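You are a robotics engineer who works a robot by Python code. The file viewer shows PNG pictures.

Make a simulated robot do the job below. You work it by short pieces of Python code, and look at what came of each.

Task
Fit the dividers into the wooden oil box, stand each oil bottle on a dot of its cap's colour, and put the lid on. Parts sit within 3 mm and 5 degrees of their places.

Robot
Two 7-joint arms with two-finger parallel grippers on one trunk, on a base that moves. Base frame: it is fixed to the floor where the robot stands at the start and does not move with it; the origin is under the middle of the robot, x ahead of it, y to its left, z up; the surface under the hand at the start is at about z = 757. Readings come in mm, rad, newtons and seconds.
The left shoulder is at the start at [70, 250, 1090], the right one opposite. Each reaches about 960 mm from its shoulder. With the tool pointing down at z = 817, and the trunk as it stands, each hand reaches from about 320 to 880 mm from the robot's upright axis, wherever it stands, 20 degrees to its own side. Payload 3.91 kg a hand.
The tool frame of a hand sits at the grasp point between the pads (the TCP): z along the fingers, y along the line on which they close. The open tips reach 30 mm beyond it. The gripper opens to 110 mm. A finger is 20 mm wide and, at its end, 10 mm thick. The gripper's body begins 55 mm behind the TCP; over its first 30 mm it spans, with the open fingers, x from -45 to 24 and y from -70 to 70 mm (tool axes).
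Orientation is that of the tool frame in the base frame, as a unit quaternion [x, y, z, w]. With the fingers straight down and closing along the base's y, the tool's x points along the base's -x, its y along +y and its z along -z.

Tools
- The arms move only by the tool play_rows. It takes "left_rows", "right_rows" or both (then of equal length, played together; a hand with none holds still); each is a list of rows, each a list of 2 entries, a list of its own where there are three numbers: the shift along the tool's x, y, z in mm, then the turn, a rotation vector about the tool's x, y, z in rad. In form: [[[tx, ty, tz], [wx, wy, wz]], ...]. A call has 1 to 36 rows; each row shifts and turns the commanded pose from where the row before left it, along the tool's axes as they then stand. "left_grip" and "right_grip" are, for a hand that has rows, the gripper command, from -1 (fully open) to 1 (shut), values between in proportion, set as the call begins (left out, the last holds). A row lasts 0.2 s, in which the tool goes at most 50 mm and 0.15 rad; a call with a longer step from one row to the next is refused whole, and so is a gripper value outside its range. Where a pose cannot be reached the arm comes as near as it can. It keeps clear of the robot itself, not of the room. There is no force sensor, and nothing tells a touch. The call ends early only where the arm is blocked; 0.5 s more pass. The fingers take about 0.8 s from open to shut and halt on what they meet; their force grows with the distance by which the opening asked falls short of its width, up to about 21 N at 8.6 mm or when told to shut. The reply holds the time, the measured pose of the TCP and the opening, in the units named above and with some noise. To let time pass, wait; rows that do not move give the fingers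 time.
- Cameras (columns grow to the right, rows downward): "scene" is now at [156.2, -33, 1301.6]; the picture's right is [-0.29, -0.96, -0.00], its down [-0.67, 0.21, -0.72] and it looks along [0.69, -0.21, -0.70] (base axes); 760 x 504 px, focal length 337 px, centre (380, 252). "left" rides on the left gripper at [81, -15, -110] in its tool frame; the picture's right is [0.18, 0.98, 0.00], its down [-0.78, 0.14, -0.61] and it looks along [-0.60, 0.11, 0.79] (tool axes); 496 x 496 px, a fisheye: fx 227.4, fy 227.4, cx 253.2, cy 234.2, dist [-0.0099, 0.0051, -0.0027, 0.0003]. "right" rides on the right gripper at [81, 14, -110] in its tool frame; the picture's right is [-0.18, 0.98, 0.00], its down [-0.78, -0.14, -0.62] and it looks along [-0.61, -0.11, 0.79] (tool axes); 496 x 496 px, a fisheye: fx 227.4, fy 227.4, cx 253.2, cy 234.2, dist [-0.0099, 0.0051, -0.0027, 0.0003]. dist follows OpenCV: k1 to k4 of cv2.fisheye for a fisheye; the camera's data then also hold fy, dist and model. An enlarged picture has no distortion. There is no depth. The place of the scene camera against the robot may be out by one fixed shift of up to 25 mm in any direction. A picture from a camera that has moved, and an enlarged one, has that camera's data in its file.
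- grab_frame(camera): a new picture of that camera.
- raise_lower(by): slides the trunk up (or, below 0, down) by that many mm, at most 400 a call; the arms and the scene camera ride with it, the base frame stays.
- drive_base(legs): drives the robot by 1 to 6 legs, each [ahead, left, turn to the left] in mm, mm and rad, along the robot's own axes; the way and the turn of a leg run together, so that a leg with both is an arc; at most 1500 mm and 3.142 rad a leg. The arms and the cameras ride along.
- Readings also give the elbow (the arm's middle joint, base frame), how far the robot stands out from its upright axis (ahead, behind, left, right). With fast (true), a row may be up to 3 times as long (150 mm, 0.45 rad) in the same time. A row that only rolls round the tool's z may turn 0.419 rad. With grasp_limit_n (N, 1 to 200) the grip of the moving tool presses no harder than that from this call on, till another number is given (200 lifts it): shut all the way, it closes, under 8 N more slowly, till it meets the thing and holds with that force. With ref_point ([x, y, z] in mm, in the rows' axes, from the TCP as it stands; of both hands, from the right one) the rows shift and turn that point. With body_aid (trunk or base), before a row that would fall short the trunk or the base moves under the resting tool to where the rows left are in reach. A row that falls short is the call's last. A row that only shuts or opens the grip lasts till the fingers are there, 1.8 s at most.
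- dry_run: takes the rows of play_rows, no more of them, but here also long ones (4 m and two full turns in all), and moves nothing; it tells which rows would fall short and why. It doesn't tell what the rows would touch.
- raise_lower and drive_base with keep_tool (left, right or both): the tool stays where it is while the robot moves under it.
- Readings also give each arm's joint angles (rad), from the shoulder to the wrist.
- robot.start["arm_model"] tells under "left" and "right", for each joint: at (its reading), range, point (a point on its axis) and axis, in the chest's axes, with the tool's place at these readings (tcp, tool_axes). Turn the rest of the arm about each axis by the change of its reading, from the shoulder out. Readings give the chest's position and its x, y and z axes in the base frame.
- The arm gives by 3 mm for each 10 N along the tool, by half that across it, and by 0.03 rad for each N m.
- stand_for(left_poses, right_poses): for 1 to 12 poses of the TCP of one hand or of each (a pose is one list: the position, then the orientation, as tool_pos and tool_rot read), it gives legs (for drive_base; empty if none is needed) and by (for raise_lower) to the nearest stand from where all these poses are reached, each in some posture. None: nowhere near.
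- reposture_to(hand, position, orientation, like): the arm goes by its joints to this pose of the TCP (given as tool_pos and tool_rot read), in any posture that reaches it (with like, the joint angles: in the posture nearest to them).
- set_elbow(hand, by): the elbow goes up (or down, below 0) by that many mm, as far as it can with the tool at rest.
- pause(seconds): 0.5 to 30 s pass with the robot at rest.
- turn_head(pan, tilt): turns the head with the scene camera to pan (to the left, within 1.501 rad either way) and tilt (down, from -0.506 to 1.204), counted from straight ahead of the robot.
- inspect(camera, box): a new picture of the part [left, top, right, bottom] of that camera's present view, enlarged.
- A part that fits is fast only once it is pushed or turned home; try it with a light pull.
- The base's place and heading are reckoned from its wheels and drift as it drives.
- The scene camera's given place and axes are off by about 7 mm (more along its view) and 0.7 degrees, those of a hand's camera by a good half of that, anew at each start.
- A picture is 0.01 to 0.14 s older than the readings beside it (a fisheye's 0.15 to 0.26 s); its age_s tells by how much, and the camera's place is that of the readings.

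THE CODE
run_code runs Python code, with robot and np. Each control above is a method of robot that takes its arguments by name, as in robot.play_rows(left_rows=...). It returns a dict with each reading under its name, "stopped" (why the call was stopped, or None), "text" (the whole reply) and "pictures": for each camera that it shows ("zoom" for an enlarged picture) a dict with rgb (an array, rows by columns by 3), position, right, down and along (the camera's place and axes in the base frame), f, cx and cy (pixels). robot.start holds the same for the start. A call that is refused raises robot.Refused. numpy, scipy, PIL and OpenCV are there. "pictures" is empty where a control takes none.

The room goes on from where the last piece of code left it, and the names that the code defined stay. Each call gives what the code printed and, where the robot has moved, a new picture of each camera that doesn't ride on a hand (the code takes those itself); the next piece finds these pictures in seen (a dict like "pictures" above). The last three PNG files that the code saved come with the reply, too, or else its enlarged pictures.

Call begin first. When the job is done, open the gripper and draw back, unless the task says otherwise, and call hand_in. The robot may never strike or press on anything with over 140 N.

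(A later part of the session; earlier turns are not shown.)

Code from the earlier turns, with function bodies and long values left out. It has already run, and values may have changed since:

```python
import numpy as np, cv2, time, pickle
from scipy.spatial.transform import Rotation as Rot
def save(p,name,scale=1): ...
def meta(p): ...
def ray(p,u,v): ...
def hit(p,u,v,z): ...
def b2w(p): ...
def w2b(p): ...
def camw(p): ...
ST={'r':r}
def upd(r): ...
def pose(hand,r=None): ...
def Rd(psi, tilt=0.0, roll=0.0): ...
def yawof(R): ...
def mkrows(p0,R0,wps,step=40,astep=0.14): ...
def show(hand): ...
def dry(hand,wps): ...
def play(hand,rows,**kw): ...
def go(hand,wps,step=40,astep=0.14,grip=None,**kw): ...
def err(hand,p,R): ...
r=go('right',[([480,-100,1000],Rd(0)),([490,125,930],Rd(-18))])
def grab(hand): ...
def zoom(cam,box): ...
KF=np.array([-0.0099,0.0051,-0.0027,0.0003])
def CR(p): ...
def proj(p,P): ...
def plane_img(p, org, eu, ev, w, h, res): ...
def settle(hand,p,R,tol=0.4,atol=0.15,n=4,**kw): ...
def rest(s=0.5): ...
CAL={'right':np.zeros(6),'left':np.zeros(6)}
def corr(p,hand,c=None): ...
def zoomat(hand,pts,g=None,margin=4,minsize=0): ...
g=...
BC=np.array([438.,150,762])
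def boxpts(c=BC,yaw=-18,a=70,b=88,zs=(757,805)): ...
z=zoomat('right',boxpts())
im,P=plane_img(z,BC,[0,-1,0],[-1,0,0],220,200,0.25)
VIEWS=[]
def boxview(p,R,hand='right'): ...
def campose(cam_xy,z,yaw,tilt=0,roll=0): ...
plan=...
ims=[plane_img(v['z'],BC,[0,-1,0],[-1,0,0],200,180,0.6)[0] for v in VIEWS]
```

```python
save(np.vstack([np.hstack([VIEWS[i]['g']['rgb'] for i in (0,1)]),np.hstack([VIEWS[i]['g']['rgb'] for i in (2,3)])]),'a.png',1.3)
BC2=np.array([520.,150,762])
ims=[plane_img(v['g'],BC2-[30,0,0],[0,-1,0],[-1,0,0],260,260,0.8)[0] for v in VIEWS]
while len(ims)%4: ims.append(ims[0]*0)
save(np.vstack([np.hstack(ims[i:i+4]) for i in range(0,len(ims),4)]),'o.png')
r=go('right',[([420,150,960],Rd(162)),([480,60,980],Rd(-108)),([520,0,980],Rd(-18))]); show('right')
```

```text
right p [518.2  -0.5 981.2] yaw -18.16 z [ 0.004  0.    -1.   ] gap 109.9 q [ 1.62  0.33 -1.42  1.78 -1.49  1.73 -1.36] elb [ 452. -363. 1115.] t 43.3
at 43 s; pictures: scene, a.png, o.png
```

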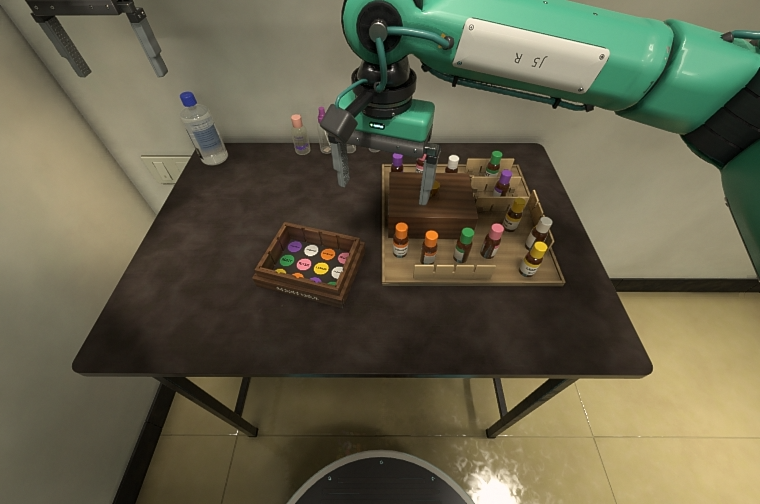

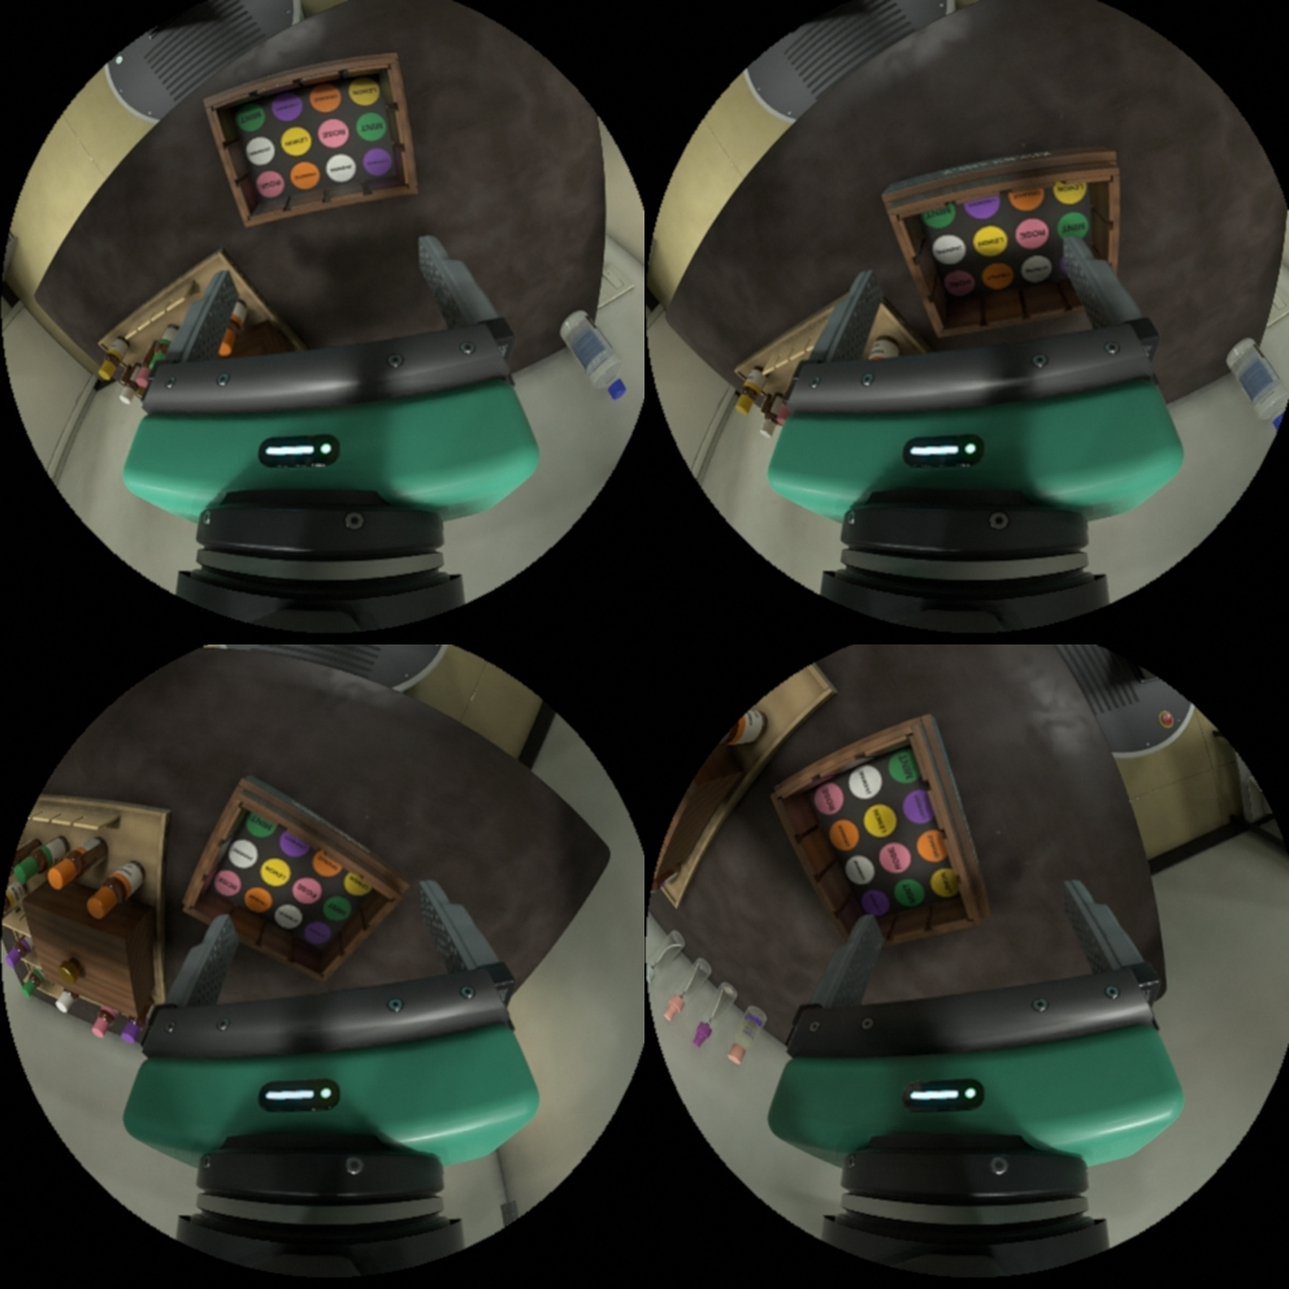

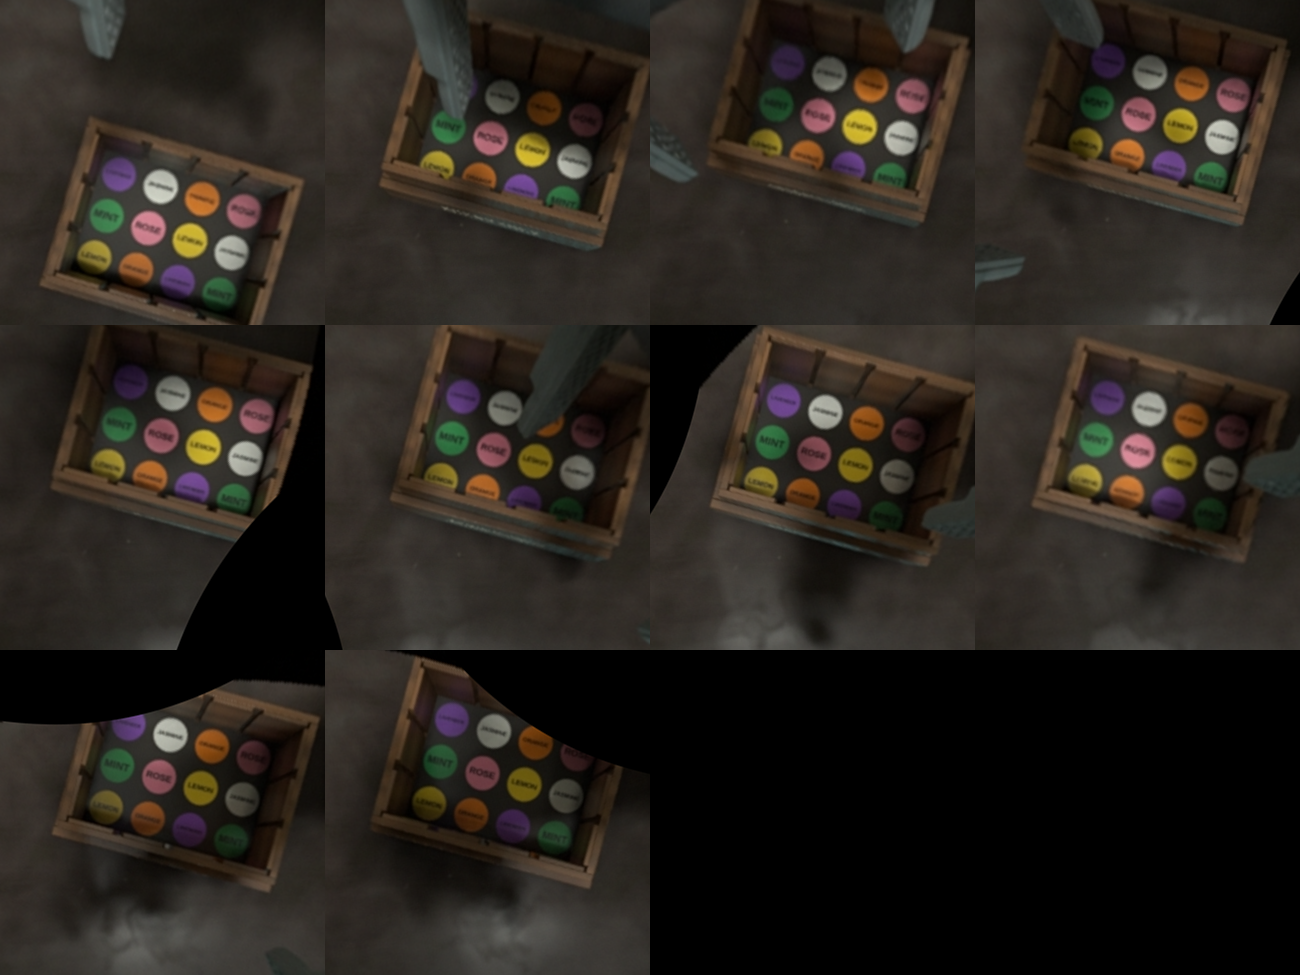

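```python
OLDV=VIEWS; VIEWS=[]
BC=np.array([526.,128,762])
def boxview(p,R,hand='right'):
    r=go(hand,[(p,R)],astep=0.149)
    if r['stopped']: return False
    rest(0.5)
    g=grab(hand); z=zoomat(hand,boxpts(BC,-14.5,a=58,b=76,zs=(762,795)),g)
    VIEWS.append(dict(hand=hand,g=g,z=z,pose=pose(hand))); show(hand); return True
plan=[campose((500,135),935,-15),campose((490,135),880,-15),campose((500,100),900,30),campose((520,90),880,70),
      campose((505,160),885,-60),campose((530,165),880,-105),campose((530,150),960,-105,15),campose((560,150),890,-160),campose((560,120),880,-195)]
print(dry('right',plan))
for p,R in plan:
    if not boxview(p,R): break
ims=[plane_img(v['z'],BC,[0,-1,0],[-1,0,0],200,180,0.5)[0] for v in VIEWS]
while len(ims)%3: ims.append(ims[0]*0)
save(np.vstack([np.hstack(ims[i:i+3]) for i in range(0,len(ims),3)]),'o.png')
```

```text
every row is in reach
right p [574.8 100.2 936.3] yaw -14.96 z [-0.002 -0.002 -1.   ] gap 109.9 q [ 1.58  0.06 -1.48  1.41 -1.58  1.66 -1.53] elb [ 471. -255. 1098.] t 45.1 
right p [564.8 102.5 880.7] yaw -14.92 z [-0.001 -0.006 -1.   ] gap 109.9 q [ 1.51  0.07 -1.54  1.45 -1.64  1.59 -1.51] elb [ 468. -262. 1066.] t 46.3 
right p [576.6 127.8 897.9] yaw 29.85 z [ 0.002  0.005 -1.   ] gap 109.9 q [ 1.54  0.   -1.53  1.35 -1.61  1.59 -2.32] elb [ 470. -232. 1080.] t 48.6 
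right p [560.2 161.1 879. ] yaw 69.84 z [-0.004 -0.002 -1.   ] gap 109.9 q [ 1.53 -0.08 -1.56  1.3  -1.62  1.57 -2.98] elb [ 468. -198. 1072.] t 50.5 
right p [534.4  81.1 886.1] yaw -59.53 z [ 0.004  0.005 -1.   ] gap 109.9 q [ 1.52  0.14 -1.52  1.6  -1.63  1.61 -0.64] elb [ 467. -289. 1061.] t 54.5 
right p [495.8  90.7 879.4] yaw -105.12 z [ 0.    -0.003 -1.   ] gap 109.9 q [ 1.49  0.13 -1.52  1.69 -1.65  1.62  0.25] elb [ 467. -279. 1050.] t 56.7 
right p [503.7 106.1 961.5] yaw -105.20 z [ 0.069  0.247 -0.967] gap 109.9 q [ 1.53  0.19 -1.36  1.76 -1.64  1.52  0.26] elb [ 465. -306. 1072.] t 58.2 
right p [480.1 135.3 888.8] yaw -159.79 z [-0.004  0.003 -1.   ] gap 109.9 q [ 1.48  0.02 -1.48  1.63 -1.66  1.66  1.25] elb [ 466. -238. 1050.] t 60.4 
right p [483.9 155.  880.5] yaw 164.82 z [ 0.002 -0.004 -1.   ] gap 109.9 q [ 1.46 -0.04 -1.49  1.56 -1.68  1.66  1.85] elb [ 466. -218. 1047.] t 62.5
at 63 s; pictures: scene, o.png
```

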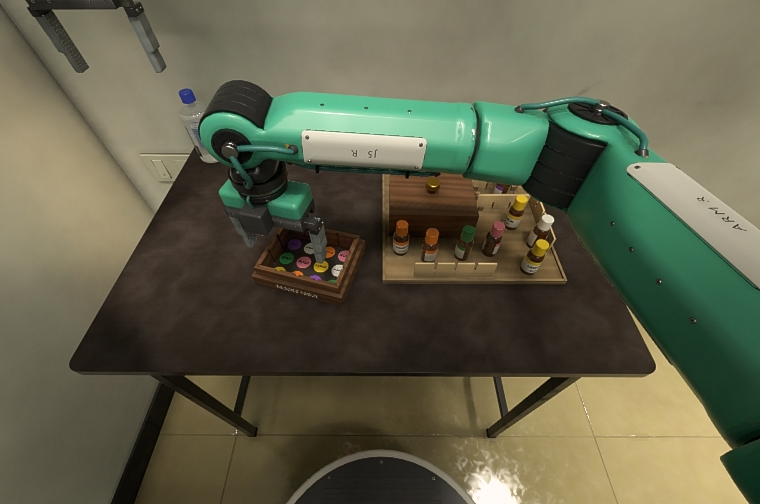

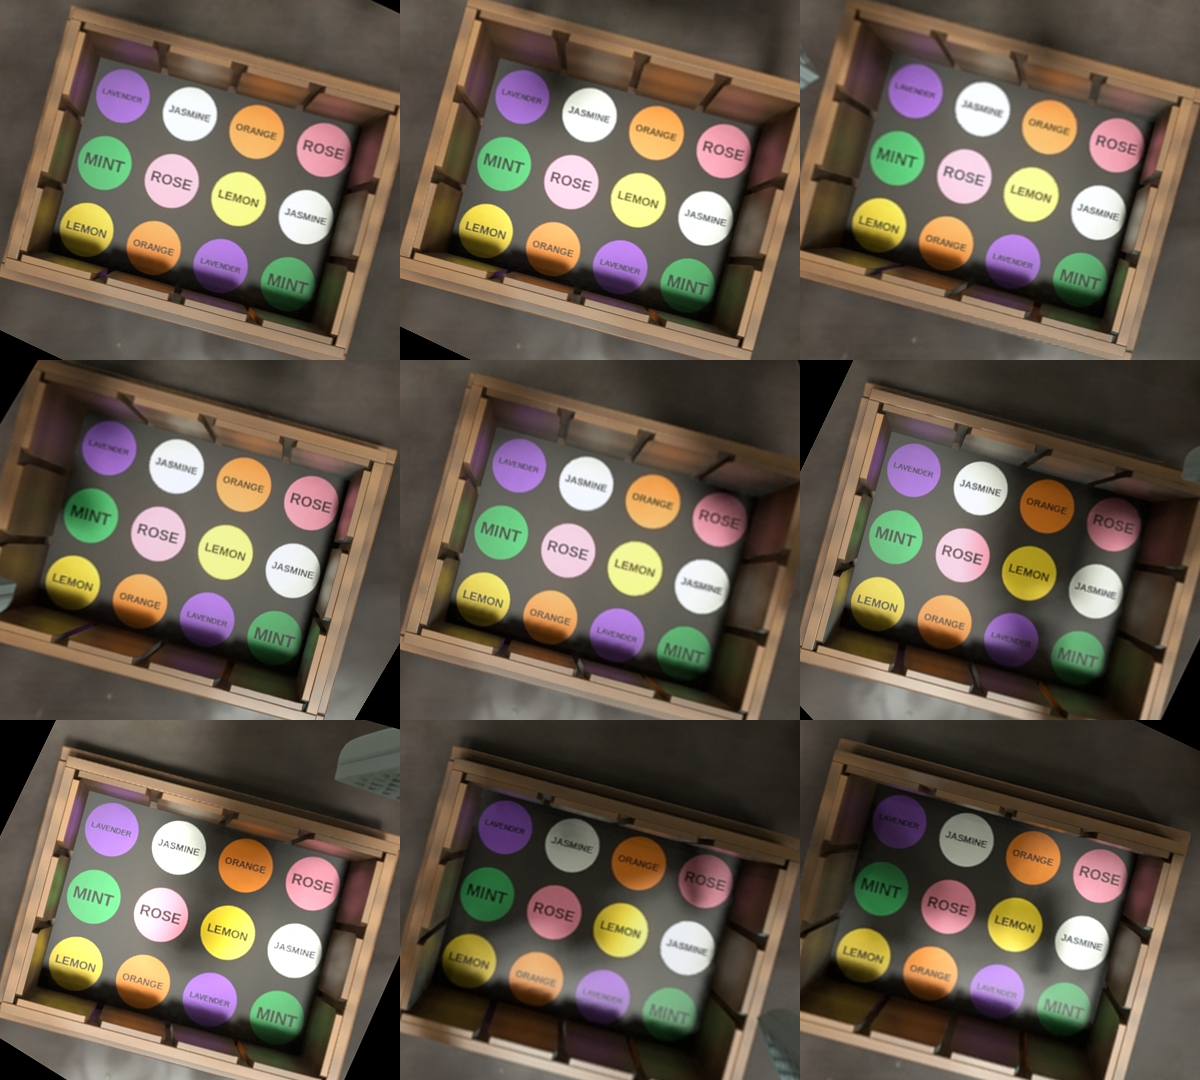

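```python
from scipy.optimize import least_squares
from scipy import ndimage as ndi
def Rz(d): return Rot.from_euler('z',d,degrees=True).as_matrix()
# box frame: a (short axis, away from robot), b (long axis, to left)
def cells(pitch): return np.array([[(i-1)*pitch,(1.5-j)*pitch,0] for i in range(3) for j in range(4)])  # i=0 near row, j=0 left
def sample(p,P,img=None):
    m=proj(p,P).astype(np.float32); sh=m.shape[:-1]; m=m.reshape(-1,sh[-1],2) if len(sh)>1 else m[None]
    img=p['rgb'].astype(np.float32) if img is None else img
    o=cv2.remap(img,m[...,0],m[...,1],cv2.INTER_LINEAR,borderValue=np.nan)
    return o.reshape(*sh,*img.shape[2:])
def fitcircle(p,c,r0,win=3.0,sign=1,img=None):
    ang=np.linspace(0,2*np.pi,72,endpoint=False); dirs=np.stack([np.cos(ang),np.sin(ang),0*ang],1)
    img=p['rgb'].astype(np.float32).max(2) if img is None else img
    c=np.array(c,float)
    for w in (win,1.5):
        rs=np.arange(r0-w,r0+w+.01,0.1)
        v=sample(p,c+dirs[:,None]*rs[None,:,None],img)
        gr=-sign*ndi.gaussian_filter1d(np.nan_to_num(v),3,axis=1,order=1,mode='nearest')
        k=gr.argmax(1); st=gr.max(1); ok=(st>0.3*np.percentile(st,80))&(k>0)&(k<len(rs)-1)&~np.isnan(v).any(1)
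        if ok.sum()<25: return None
        pts=(c+dirs*rs[k][:,None])[ok,:2]
        s=least_squares(lambda x:np.linalg.norm(pts-x[:2],axis=1)-x[2],[c[0],c[1],r0],loss='cauchy',f_scale=0.15)
        c[:2]=s.x[:2]; r0=s.x[2]
    return c,r0,int((abs(s.fun)<0.3).sum())
def finddots(p,c,yaw,pitch=34.7,rad=13.7,search=12):
    res=0.5
    im,P=plane_img(p,c,Rz(yaw)[:,0],Rz(yaw)[:,1],104+2*search,138+2*search,res)
    v=im.max(2).astype(np.float32)
    T=np.zeros((int(138/res),int(104/res)),np.float32)
    for q in cells(pitch): cv2.circle(T,(int(round(q[0]/res+T.shape[1]/2)),int(round(q[1]/res+T.shape[0]/2))),int(rad/res),1,-1)
    m=cv2.matchTemplate(v,T,cv2.TM_CCOEFF_NORMED); iy,ix=np.unravel_index(m.argmax(),m.shape)
    c=np.asarray(c)+Rz(yaw)@[(ix-(m.shape[1]-1)/2)*res,(iy-(m.shape[0]-1)/2)*res,0]
    out={}
    for k,q in enumerate(cells(pitch)):
        f=fitcircle(p,c+Rz(yaw)@q,rad)
        if f and f[2]>=40 and abs(f[1]-rad)<0.9: out[k]=(proj(p,f[0]),f[0],f[1],f[2])
    return out
for v in VIEWS:
    v['dots']=finddots(v['z'],BC,-15.3); print(len(v['dots']),np.mean([d[2] for d in v['dots'].values()]).round(2),[d[3] for d in v['dots'].values()])
def rays(p,uv):
    uv=np.atleast_2d(uv); return np.array([ray(p,*x) for x in uv])
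def hits(p,uv,z):
    d=rays(p,uv); return p['position']+d*((z-p['position'][2])/d[:,2])[:,None]
def resid(x,V,hand='right'):
    out=[]
    for v in V:
        q=corr(v['z'],hand,x[:6]); ks=list(v['dots'])
        P=x[6:9]+cells(x[10])[ks]@Rz(x[9]).T
        out.append((hits(q,[v['dots'][k][0] for k in ks],x[8])-P)[:,:2])
    return out
s=least_squares(lambda x:np.concatenate([o.ravel() for o in resid(x,VIEWS)]),[0,0,0,0,0,0,*BC,-15,34.7],x_scale=[1,1,1,.005,.005,.005,1,1,1,.3,.1],loss='soft_l1',f_scale=0.3)
print(s.x.round(4).tolist(), np.degrees(s.x[3:6]))
for o in resid(s.x,VIEWS): print(o.mean(0),o.std(0))
print(np.sqrt(np.diag(np.linalg.inv(s.jac.T@s.jac)))*0.3)
```

```text
12 13.5 [69, 72, 60, 60, 72, 72, 72, 72, 72, 72, 72, 72]
12 13.54 [70, 72, 56, 58, 72, 72, 72, 72, 72, 72, 72, 72]
12 13.54 [58, 72, 55, 53, 72, 72, 72, 72, 72, 72, 72, 72]
12 13.58 [55, 62, 56, 55, 72, 72, 72, 72, 72, 72, 72, 72]
12 13.49 [59, 71, 55, 56, 72, 72, 72, 72, 72, 72, 72, 72]
12 13.45 [56, 66, 53, 50, 72, 72, 72, 72, 72, 72, 72, 61]
12 13.51 [65, 72, 55, 53, 72, 72, 72, 72, 72, 72, 72, 72]
12 13.47 [57, 68, 55, 58, 72, 72, 72, 72, 72, 72, 72, 72]
12 13.47 [54, 56, 53, 57, 72, 72, 72, 72, 72, 72, 72, 72]
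[4.3916, 6.171, -5.2347, 0.0179, -0.0035, 0.0063, 519.3431, 131.3124, 774.4173, -15.5372, 33.9307] [ 1.026 -0.202  0.359]
[ 0.173 -0.165] [0.104 0.208]
[ 0.14  -0.431] [0.054 0.133]
[-0.535  0.398] [0.115 0.158]
[ 0.055 -0.066] [0.232 0.154]
[-0.119  0.46 ] [0.07 0.17]
[-0.071 -0.105] [0.182 0.304]
[-0.072  0.031] [0.152 0.143]
[ 0.355 -0.583] [0.254 0.194]
[-0.002  0.467] [0.199 0.162]
[0.464 1.031 0.611 0.002 0.001 0.003 0.064 0.077 1.72  0.165 0.216]
at 63 s; pictures: none, as the robot has not moved
```

```python
plan=[campose((545,140),960,-105,-22),campose((520,140),950,-105,30),campose((520,140),950,-60,0,25),campose((520,140),950,-60,0,-25),
      campose((505,130),940,-15,30),campose((505,130),960,-15,-20),campose((505,130),1020,-15,10),campose((505,130),950,-15,10,25),campose((505,130),950,-15,10,-25)]
plan0=[([480,150,950],Rd(-195))]
print(dry('right',plan0+plan))
for p,R in plan: print(p)
```

```text
every row is in reach
[501.374  31.278 960.   ]
[502.556 128.992 950.   ]
[509.252  40.264 950.   ]
[589.771  86.752 950.   ]
[516.008 112.556 940.   ]
[611.238  87.04  960.   ]
[ 559.977  100.775 1020.   ]
[551.006  56.409 950.   ]
[573.085 146.749 950.   ]
at 63 s; pictures: scene
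```

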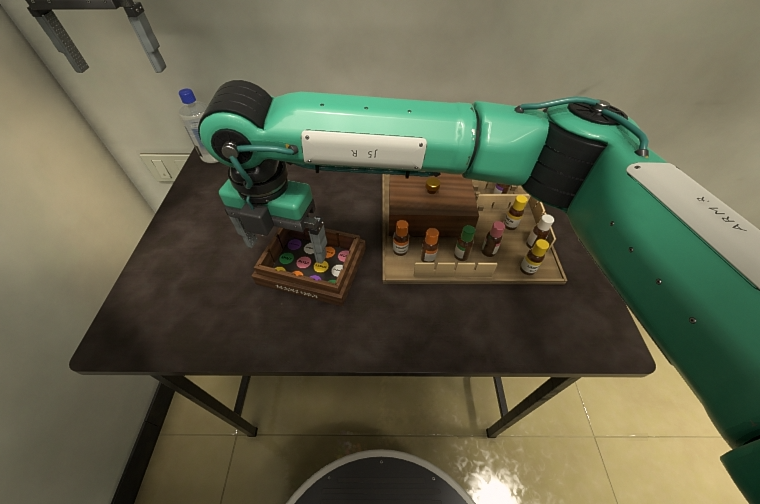

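```python
plan=[campose((540,205),950,-105,-22),campose((520,140),950,-105,30),campose((520,140),950,-60,0,25),campose((500,160),950,-60,0,-25),
      campose((505,130),940,-15,30),campose((455,150),950,-15,-20),campose((505,130),1020,-15,10),campose((505,130),950,-15,10,25),campose((505,130),950,-15,10,-25)]
go('right',plan0)
n0=len(VIEWS)
for p,R in plan:
    if not boxview(p,R): break
for v in VIEWS[n0:]:
    v['dots']=finddots(corr(v['z'],'right',s.x[:6]),s.x[6:9],-15.5,33.9,13.2); print(len(v['dots']),np.mean([d[2] for d in v['dots'].values()]).round(2),[d[3] for d in v['dots'].values()])
V=[v for v in VIEWS if len(v['dots'])>=4]
s=least_squares(lambda x:np.concatenate([o.ravel() for o in resid(x,V)]),s.x,x_scale=[1,1,1,.005,.005,.005,1,1,1,.3,.1],loss='soft_l1',f_scale=0.5)
print(s.x.round(4).tolist(), np.degrees(s.x[3:6]))
for o in resid(s.x,V): print(o.mean(0),o.std(0))
print(np.sqrt(np.diag(np.linalg.inv(s.jac.T@s.jac)))*0.3)
```

```text
right p [495.2  96.2 949.5] yaw -104.90 z [-0.102 -0.357 -0.928] gap 109.9 q [ 1.83 -0.07 -1.76  1.44 -1.22  1.78  0.16] elb [ 453. -199. 1186.] t 66.5 
right p [504.2 127.6 951.4] yaw -104.97 z [ 0.134  0.482 -0.866] gap 109.9 q [ 1.68  0.26 -1.6   1.85 -1.64  1.04  0.32] elb [ 459. -335. 1127.] t 68.8 
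right p [506.8  41.3 951. ] yaw -60.10 z [-0.37  -0.209 -0.905] gap 109.9 q [ 1.74  0.11 -1.67  1.45 -1.08  1.81 -0.74] elb [ 463. -276. 1145.] t 71.3 
right p [570.8 106.4 948.9] yaw -60.01 z [ 0.36   0.211 -0.909] gap 109.9 q [ 1.77  0.18 -1.7   1.73 -1.78  1.23 -0.48] elb [ 461. -301. 1163.] t 73.3 
right p [514.6 111.2 940.6] yaw -14.84 z [-0.478  0.126 -0.869] gap 109.9 q [ 1.56  0.07 -1.51  1.34 -1.08  1.65 -1.58] elb [ 470. -259. 1084.] t 75.8 
right p [561.5 109.3 949.2] yaw -15.35 z [ 0.331 -0.087 -0.94 ] gap 109.9 q [ 1.82  0.03 -1.74  1.59 -1.68  1.49 -1.3 ] elb [ 458. -242. 1187.] t 77.9 
right p [ 561.1   98.4 1020.6] yaw -14.88 z [-0.17   0.046 -0.984] gap 109.9 q [ 1.76  0.07 -1.52  1.33 -1.23  1.67 -1.59] elb [ 462. -258. 1169.] t 79.8 
right p [550.9  55.9 951.5] yaw -10.31 z [-0.257 -0.373 -0.892] gap 109.9 q [ 1.82 -0.04 -1.86  1.26 -1.11  1.83 -1.68] elb [ 456. -212. 1188.] t 81.4 
right p [573.  147.8 947.3] yaw -19.83 z [-0.043  0.445 -0.894] gap 109.9 q [ 1.69  0.15 -1.65  1.48 -1.27  1.08 -1.57] elb [ 462. -291. 1137.] t 83.5 
12 13.3 [55, 59, 54, 57, 72, 72, 72, 69, 71, 72, 72, 72]
12 13.17 [57, 66, 54, 53, 72, 72, 72, 72, 72, 72, 72, 72]
12 13.37 [55, 72, 53, 55, 72, 72, 72, 67, 72, 72, 72, 71]
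12 13.25 [64, 72, 61, 60, 72, 72, 72, 72, 72, 72, 72, 69]
12 13.17 [55, 63, 54, 54, 72, 72, 72, 72, 72, 72, 72, 72]
12 13.32 [54, 57, 52, 49, 67, 69, 60, 67, 71, 65, 63, 56]
12 13.31 [64, 72, 54, 56, 72, 72, 72, 72, 72, 72, 72, 72]
12 13.23 [61, 71, 54, 57, 72, 72, 72, 72, 72, 72, 72, 72]
12 13.21 [59, 69, 55, 56, 72, 72, 72, 72, 72, 72, 72, 72]
[4.5707, 1.2802, -5.6178, 0.0032, -0.0022, 0.0011, 518.9906, 131.3726, 767.7928, -15.2452, 34.6124] [ 0.185 -0.124  0.064]
[ 0.706 -0.711] [0.052 0.044]
[ 0.271 -0.54 ] [0.033 0.081]
[-0.244  0.486] [0.067 0.085]
[ 0.196 -0.06 ] [0.215 0.143]
[0.043 0.363] [0.072 0.114]
[ 0.152 -0.137] [0.121 0.229]
[-0.075 -0.399] [0.094 0.076]
[ 0.478 -0.668] [0.185 0.194]
[0.317 0.502] [0.143 0.116]
[-0.416 -0.379] [0.226 0.122]
[-0.046  0.242] [0.068 0.082]
[-0.289  0.185] [0.229 0.118]
[-0.113 -0.267] [0.097 0.125]
[-1.286  0.305] [0.099 0.075]
[-2.202  0.132] [0.098 0.14 ]
[ 0.248 -0.2  ] [0.063 0.088]
[0.796 0.62 ] [0.097 0.1  ]
[-0.415  0.239] [0.13  0.081]
[0.172 0.199 0.152 0.001 0.001 0.001 0.037 0.036 0.471 0.039 0.07 ]
at 83 s; pictures: scene, 149_zoom.png, 153_zoom.png, 157_zoom.png
```

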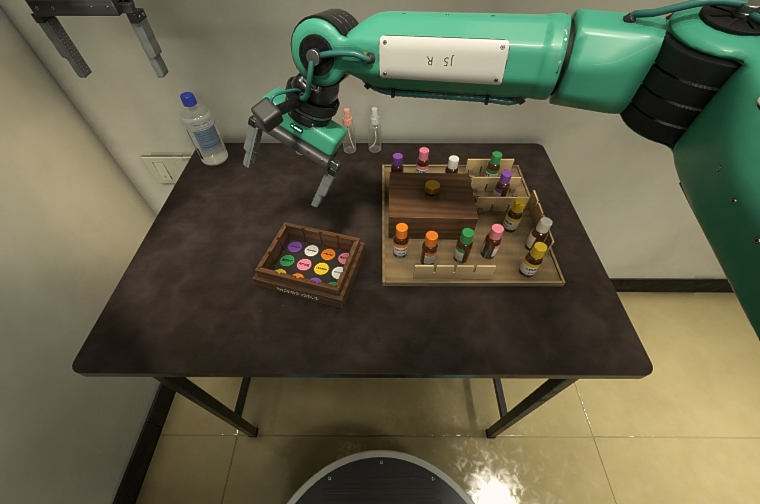

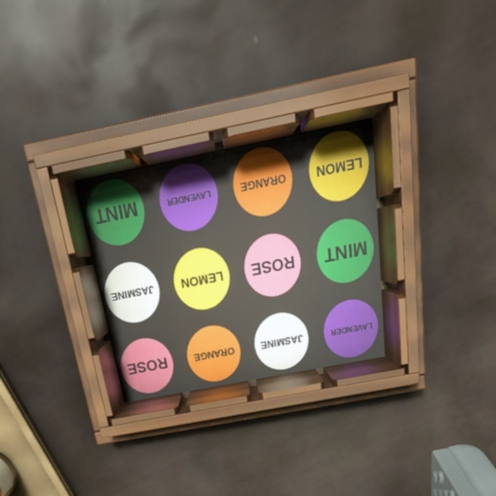

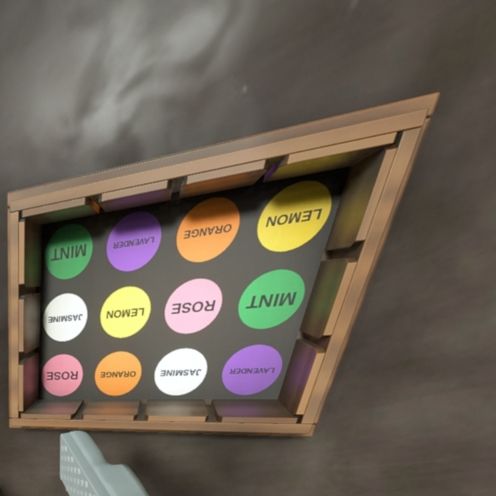

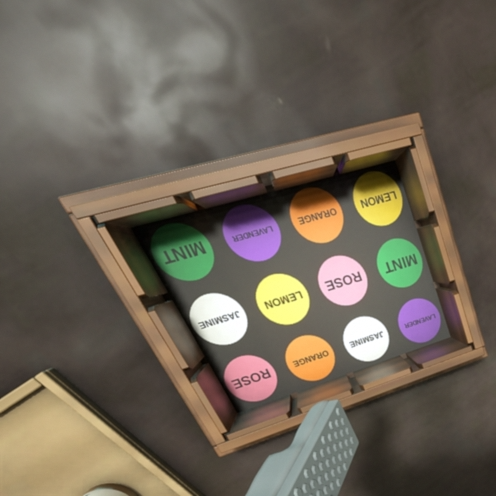

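```python
CAL['right']=s.x[:6].copy()
BOX=dict(c=s.x[6:9].copy(),yaw=s.x[9],pitch=s.x[10])
def gcmd(gap): return float(np.clip(1-gap/55.,-1,1))
ZR=[[[0,0,0],[0,0,0]]]
def grip(hand,gap,n=1,**kw): return play(hand,ZR*n,**{hand+'_grip':gcmd(gap)},**kw)
def draw(p,segs,scale=2,col=(0,255,255),pts=None,im=None):
    if im is None: im=cv2.resize(np.ascontiguousarray(p['rgb']),None,fx=scale,fy=scale,interpolation=cv2.INTER_CUBIC)
    for sg in segs:
        sg=np.asarray(sg,float); P=np.concatenate([np.linspace(sg[i],sg[i+1],8) for i in range(len(sg)-1)])
        uv=(proj(p,P)+0.5)*scale-0.5
        cv2.polylines(im,[np.round(uv*16).astype(np.int32)],False,col,1,cv2.LINE_AA,4)
    if pts is not None:
        for uv in (proj(p,np.asarray(pts,float).reshape(-1,3))+0.5)*scale-0.5: cv2.drawMarker(im,tuple(int(round(x)) for x in uv),(255,0,0),cv2.MARKER_CROSS,9,1)
    return im
CT={'right':np.array([81,14,-110.]),'left':np.array([81,-15,-110.])}
def fingersegs(hand):
    p,R=pose(hand); gp=ST['r'][hand+'_finger_gap']/2; segs=[]
    for sy in(-1,1):
        segs.append([p+R@[x,sy*y,30] for x,y in[(10,gp),(-10,gp),(-10,gp+10),(10,gp+10),(10,gp)]])
        for x in(-10,10): segs.append([p+R@[x,sy*gp,30],p+R@[x,sy*gp,-30]])
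    return segs
go('right',[([500,60,960],Rd(-15))],grip=gcmd(30)); rest(); show('right')
p,R=pose('right')
z=corr(zoomat('right',[p+R@[x,y,zz] for x in(-12,12) for y in(-35,35) for zz in(-30,35)]),'right')
save(draw(z,fingersegs('right')),'a.png')
grip('right',0); rest(); show('right')
z=corr(zoomat('right',[p+R@[x,y,zz] for x in(-12,12) for y in(-35,35) for zz in(-30,35)]),'right')
save(draw(z,fingersegs('right')),'b.png')
zs=zoomat('scene',[p+R@[x,y,zz] for x in(-12,12) for y in(-35,35) for zz in(-60,35)],g=camw(robot.grab_frame(camera='scene')['pictures']['scene']),minsize=90); save(zs,'c.png')
```

```text
right p [498.6  60.4 959.9] yaw -15.07 z [ 0.003  0.006 -1.   ] gap 30.2 q [ 1.89  0.19 -1.78  1.74 -1.28  1.37 -1.39] elb [ 447. -302. 1215.] t 85.3 
right p [498.7  60.5 960. ] yaw -15.07 z [ 0.003  0.006 -1.   ] gap 0.0 q [ 1.89  0.19 -1.78  1.74 -1.28  1.37 -1.39] elb [ 445. -306. 1214.] t 86.3
at 86 s; pictures: scene, a.png, b.png, c.png
```

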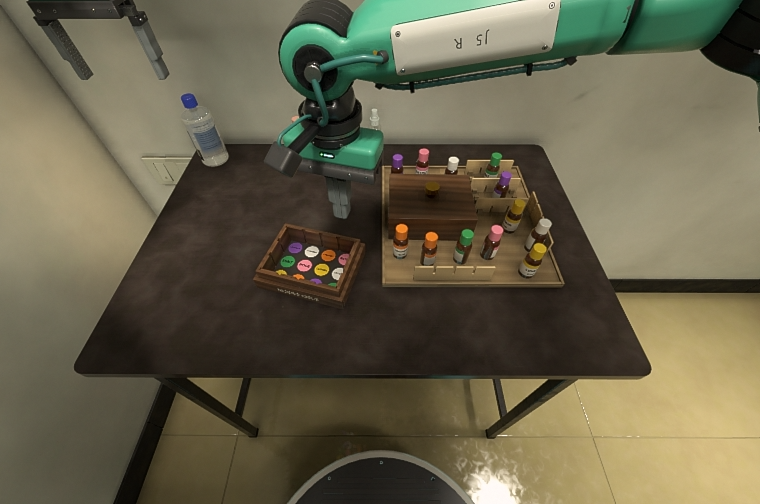

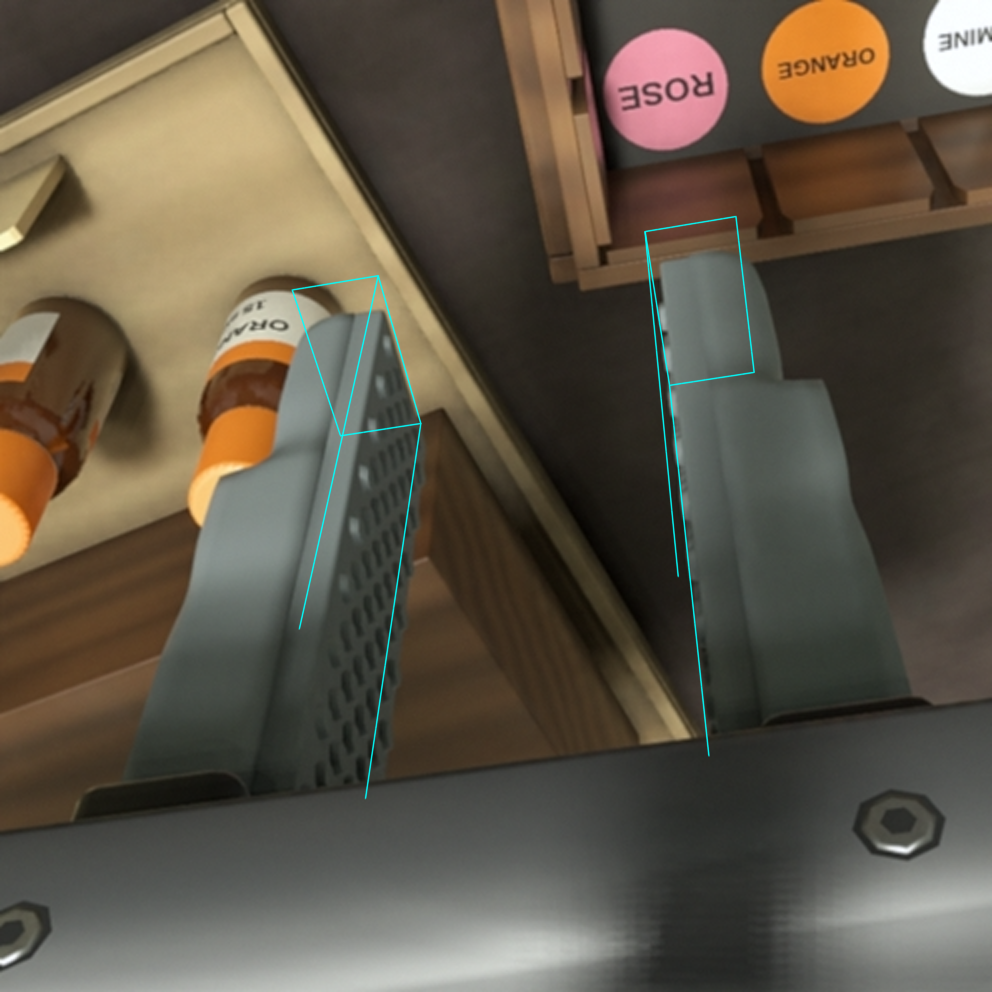

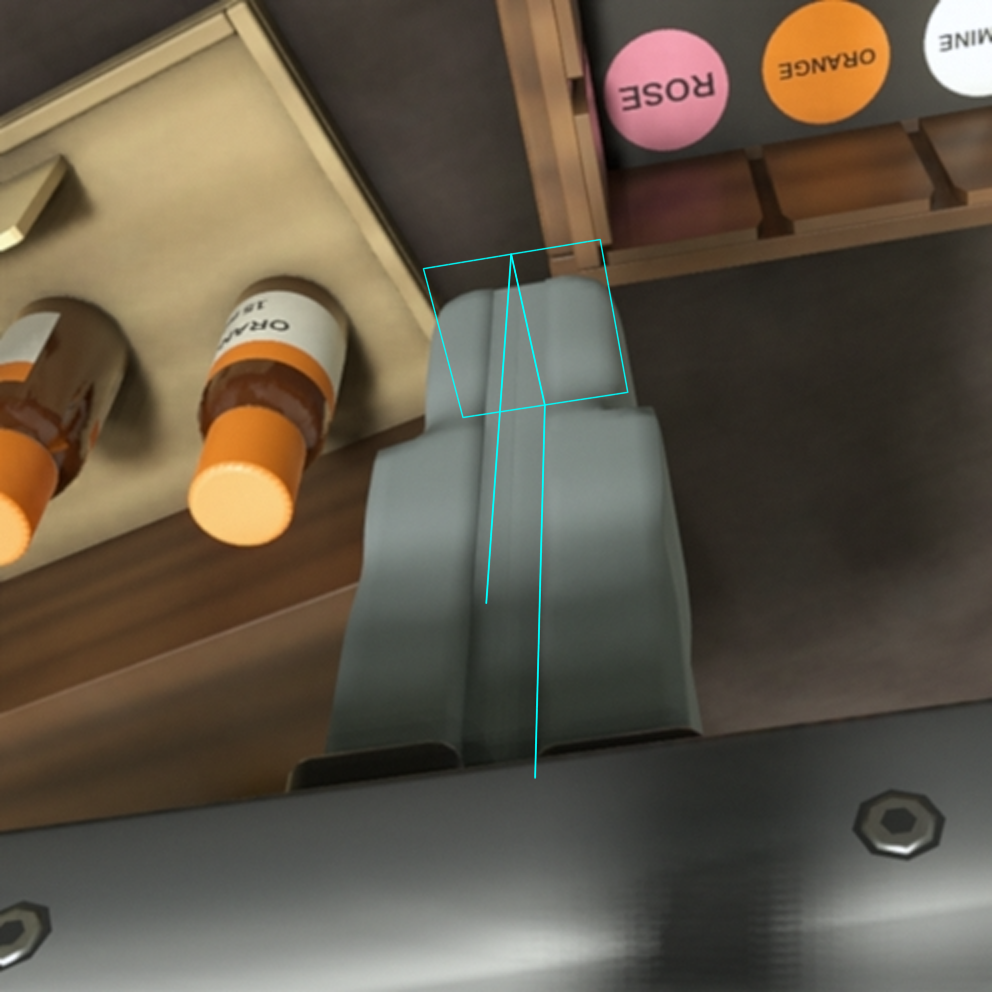

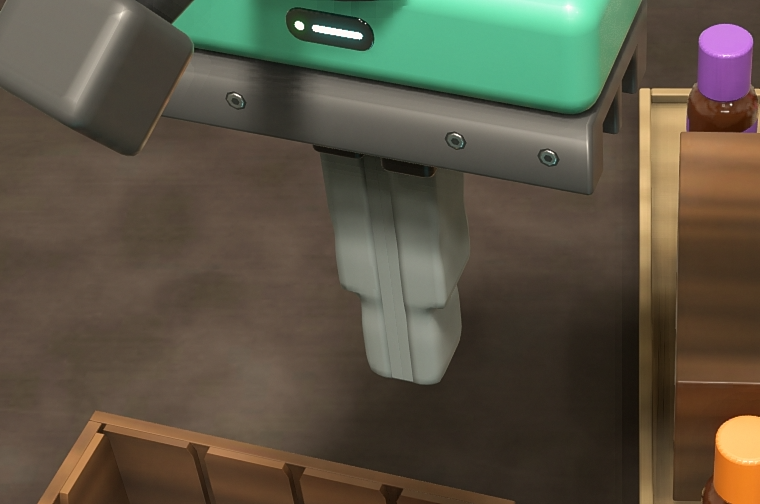

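```python
TV=[]
def look(p,R,pts=None,hand='right',store=TV,**kw):
    r=go(hand,[(p,R)],astep=0.149,**kw)
    if r['stopped']: return None
    rest(0.5); g=grab(hand); v=dict(g=corr(g,hand),pose=pose(hand),z=[])
    for q in (pts or []): v['z'].append(corr(zoomat(hand,q,g),hand))
    store.append(v); show(hand); return v
def region(x0,x1,y0,y1,z0=765,z1=845): return [[x,y,z] for x in(x0,x1) for y in(y0,y1) for z in(z0,z1)]
plan=[(campose((530,-90),950,-90,20),[region(500,600,-20,-180)]),
      (campose((540,-260),950,-90,20),[region(500,680,-190,-345)]),
      (campose((720,-270),950,-180,20),[region(640,830,-180,-345)]),
      (campose((800,-250),950,-180,20),[region(670,830,-180,-345)]),
      (campose((800,-100),950,-180,20),[region(740,830,-10,-190),region(600,760,-10,-190)])]
print(dry('right',[x[0] for x in plan]))
grip('right',110)
for (p,R),pts in plan:
    if look(p,R,pts) is None: break
def ortho(p,c,w,h,res): return plane_img(p,c,[0,-1,0],[-1,0,0],w,h,res)[0]
save(np.hstack([ortho(TV[0]['z'][0],[560,-100,800],220,220,0.33),ortho(TV[1]['z'][0],[590,-260,800],220,220,0.33)]),'a.png')
save(np.hstack([ortho(TV[2]['z'][0],[735,-260,800],220,220,0.33),ortho(TV[3]['z'][0],[735,-260,800],220,220,0.33)]),'b.png')
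save(np.hstack([ortho(TV[4]['z'][0],[780,-100,800],220,220,0.33),ortho(TV[4]['z'][1],[680,-100,800],220,220,0.33)]),'c.png')
```

```text
every row is in reach
right p [ 514.9 -127.5  949.7] yaw -89.97 z [-0.001  0.338 -0.941] gap 110.0 q [ 1.92  0.79 -1.9   2.   -1.23  1.09 -0.46] elb [ 351. -521. 1187.] t 90.4 
right p [ 526.6 -299.6  949.4] yaw -89.90 z [-0.001  0.344 -0.939] gap 110.0 q [ 1.94  1.14 -1.92  1.94 -1.17  1.26 -0.86] elb [ 242. -608. 1151.] t 92.9 
right p [ 683.  -256.3  951.5] yaw 179.71 z [ 0.341  0.002 -0.94 ] gap 110.0 q [ 1.98  0.75 -2.06  1.67 -1.57  1.12  0.92] elb [ 351. -509. 1204.] t 96.2 
right p [ 760.7 -234.3  950.1] yaw -179.65 z [ 0.348 -0.    -0.938] gap 110.0 q [ 1.9   0.58 -2.02  1.37 -1.5   1.11  0.77] elb [ 399. -452. 1195.] t 97.7 
right p [759.3 -86.8 949.6] yaw 179.91 z [ 0.342 -0.001 -0.94 ] gap 110.0 q [ 1.87  0.3  -1.99  1.27 -1.48  1.15  0.96] elb [ 442. -349. 1202.] t 99.5
at 99 s; pictures: scene, a.png, b.png, c.png
```

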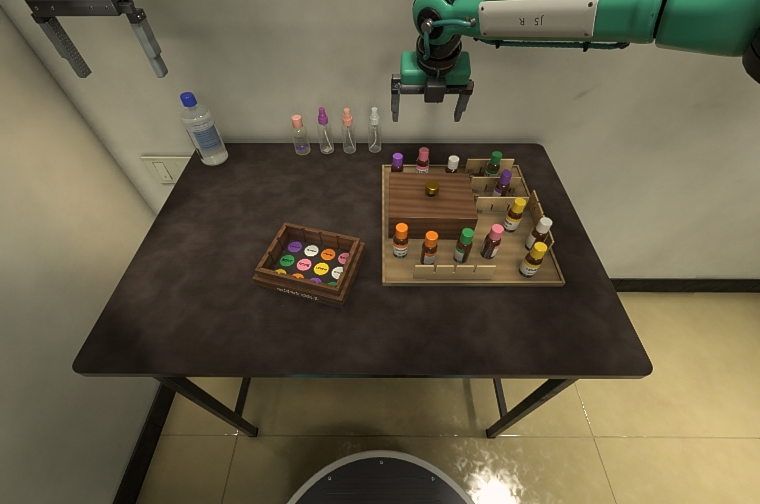

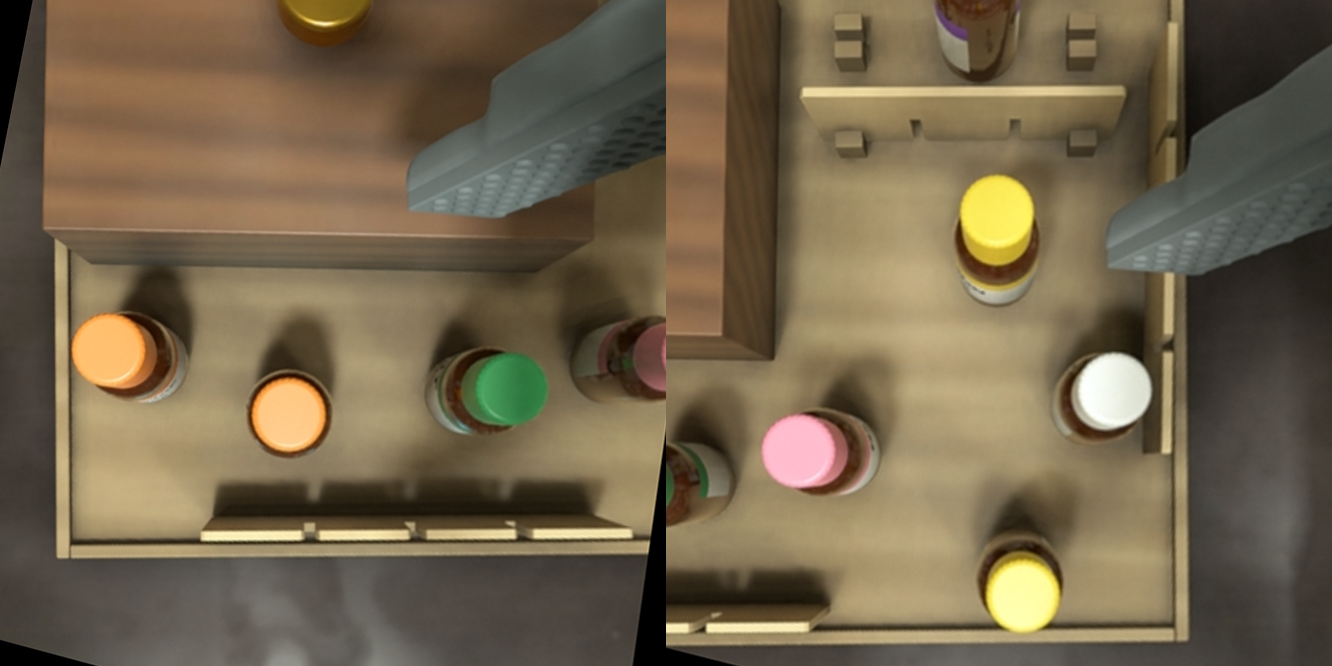

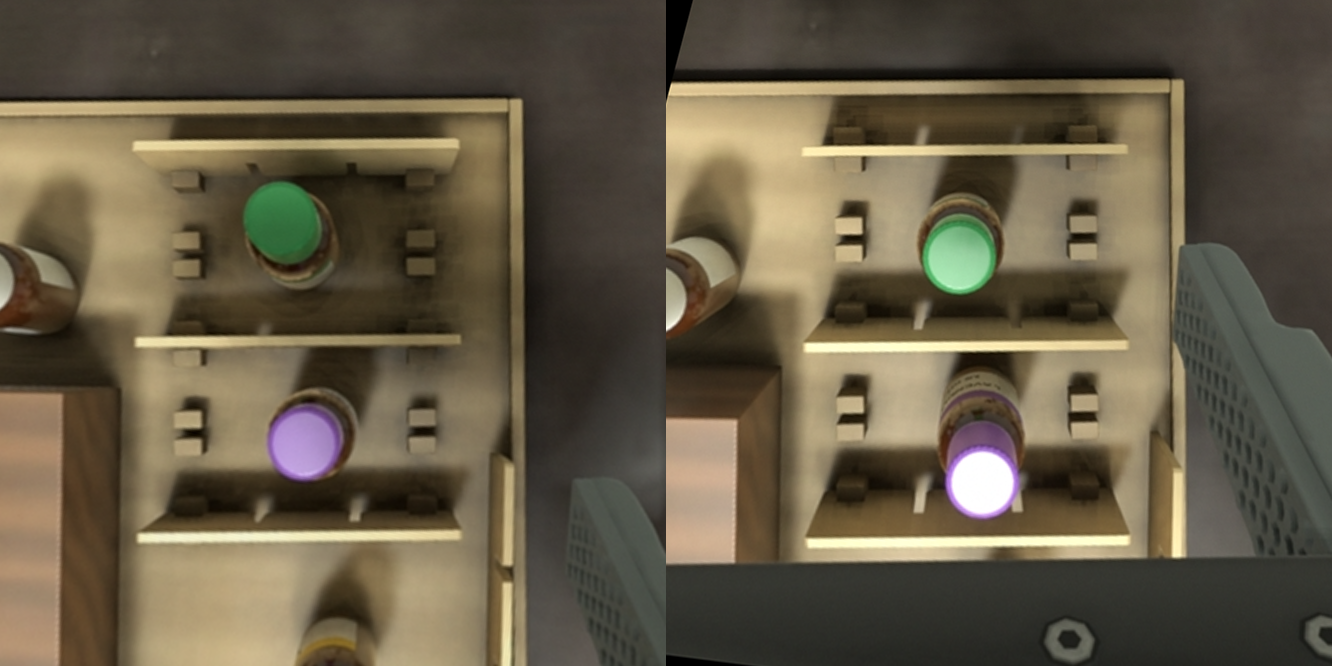

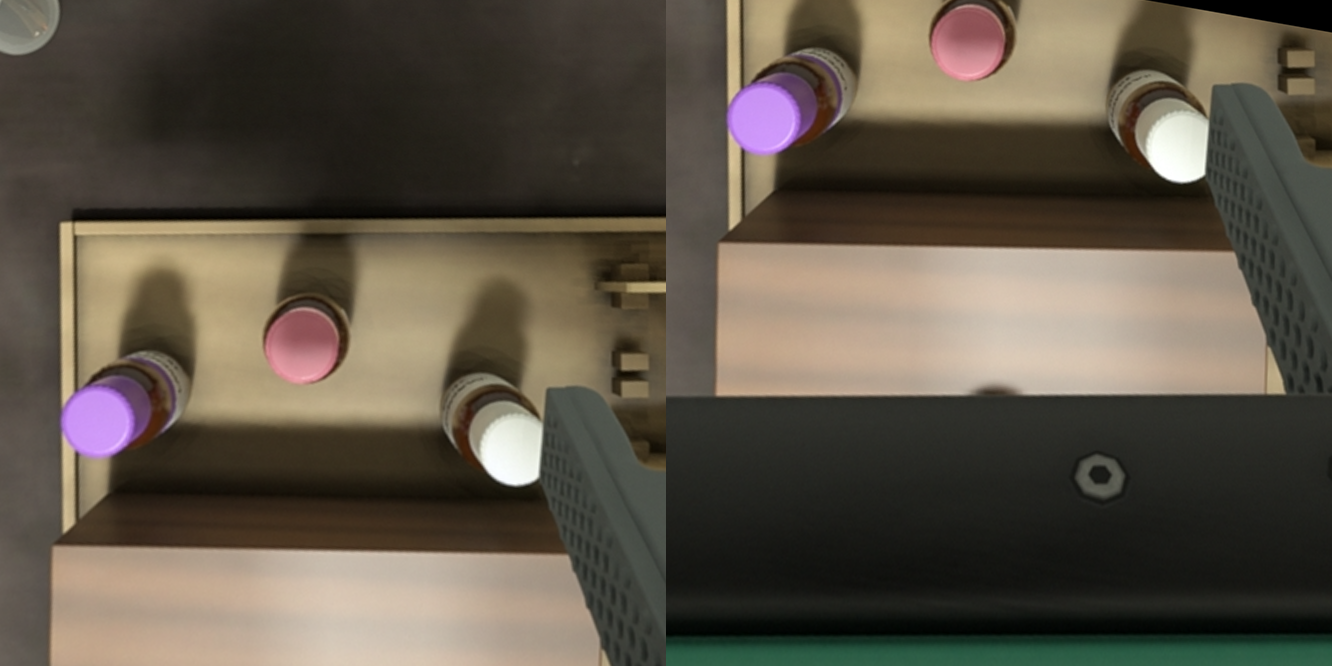

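```python
def bimg(p,z,w=200,h=170,res=0.2,off=(0,0)):
    R=Rz(BOX['yaw']); c=BOX['c']+R@[off[0],off[1],0]; c[2]=z
    return plane_img(p,c,-R[:,1],-R[:,0],w,h,res)[0]
def gridded(im,res,step=10,col=(0,255,255)):
    im=im.copy(); H,W=im.shape[:2]; cx,cy=(W-1)/2,(H-1)/2
    for k in range(-30,31):
        x=int(round(cx+k*step/res)); y=int(round(cy+k*step/res))
        if 0<=x<W: cv2.line(im,(x,0),(x,8),col,1); cv2.putText(im,str(-k*step),(x-10,20),0,0.35,col,1)
        if 0<=y<H: cv2.line(im,(0,y),(8,y),col,1); cv2.putText(im,str(-k*step),(10,y+4),0,0.35,col,1)
    return im
# rim height by photo-consistency
ZV=[corr(v['z'],'right') for v in VIEWS]
def ringscore(z):
    vals=[]
    for p in ZV[:9]:
        im=bimg(p,z,170,135,0.4).astype(np.float32).mean(2); im=ndi.gaussian_filter(im,1)-ndi.gaussian_filter(im,5)
        H,W=im.shape; yy,xx=np.mgrid[:H,:W]; a=abs(yy-(H-1)/2)*.4; b=abs(xx-(W-1)/2)*.4
        m=((a>51)|(b>68))&(a<61)&(b<78); v=im[m]; vals.append((v-v.mean())/v.std())
    return np.mean(vals,0).var()
for z in range(800,822,2): print(z,round(float(ringscore(z)),3))
# caps
def capfit(views,c,r0=11):
    pass
save(gridded(bimg(ZV[0],810,190,150,0.16),0.16),'a.png')
save(gridded(bimg(ZV[10],810,190,150,0.16),0.16),'b.png')
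```

```text
800 0.248
802 0.321
804 0.43
806 0.543
808 0.565
810 0.479
812 0.381
814 0.312
816 0.254
818 0.203
820 0.163
at 99 s; pictures: a.png, b.png
```

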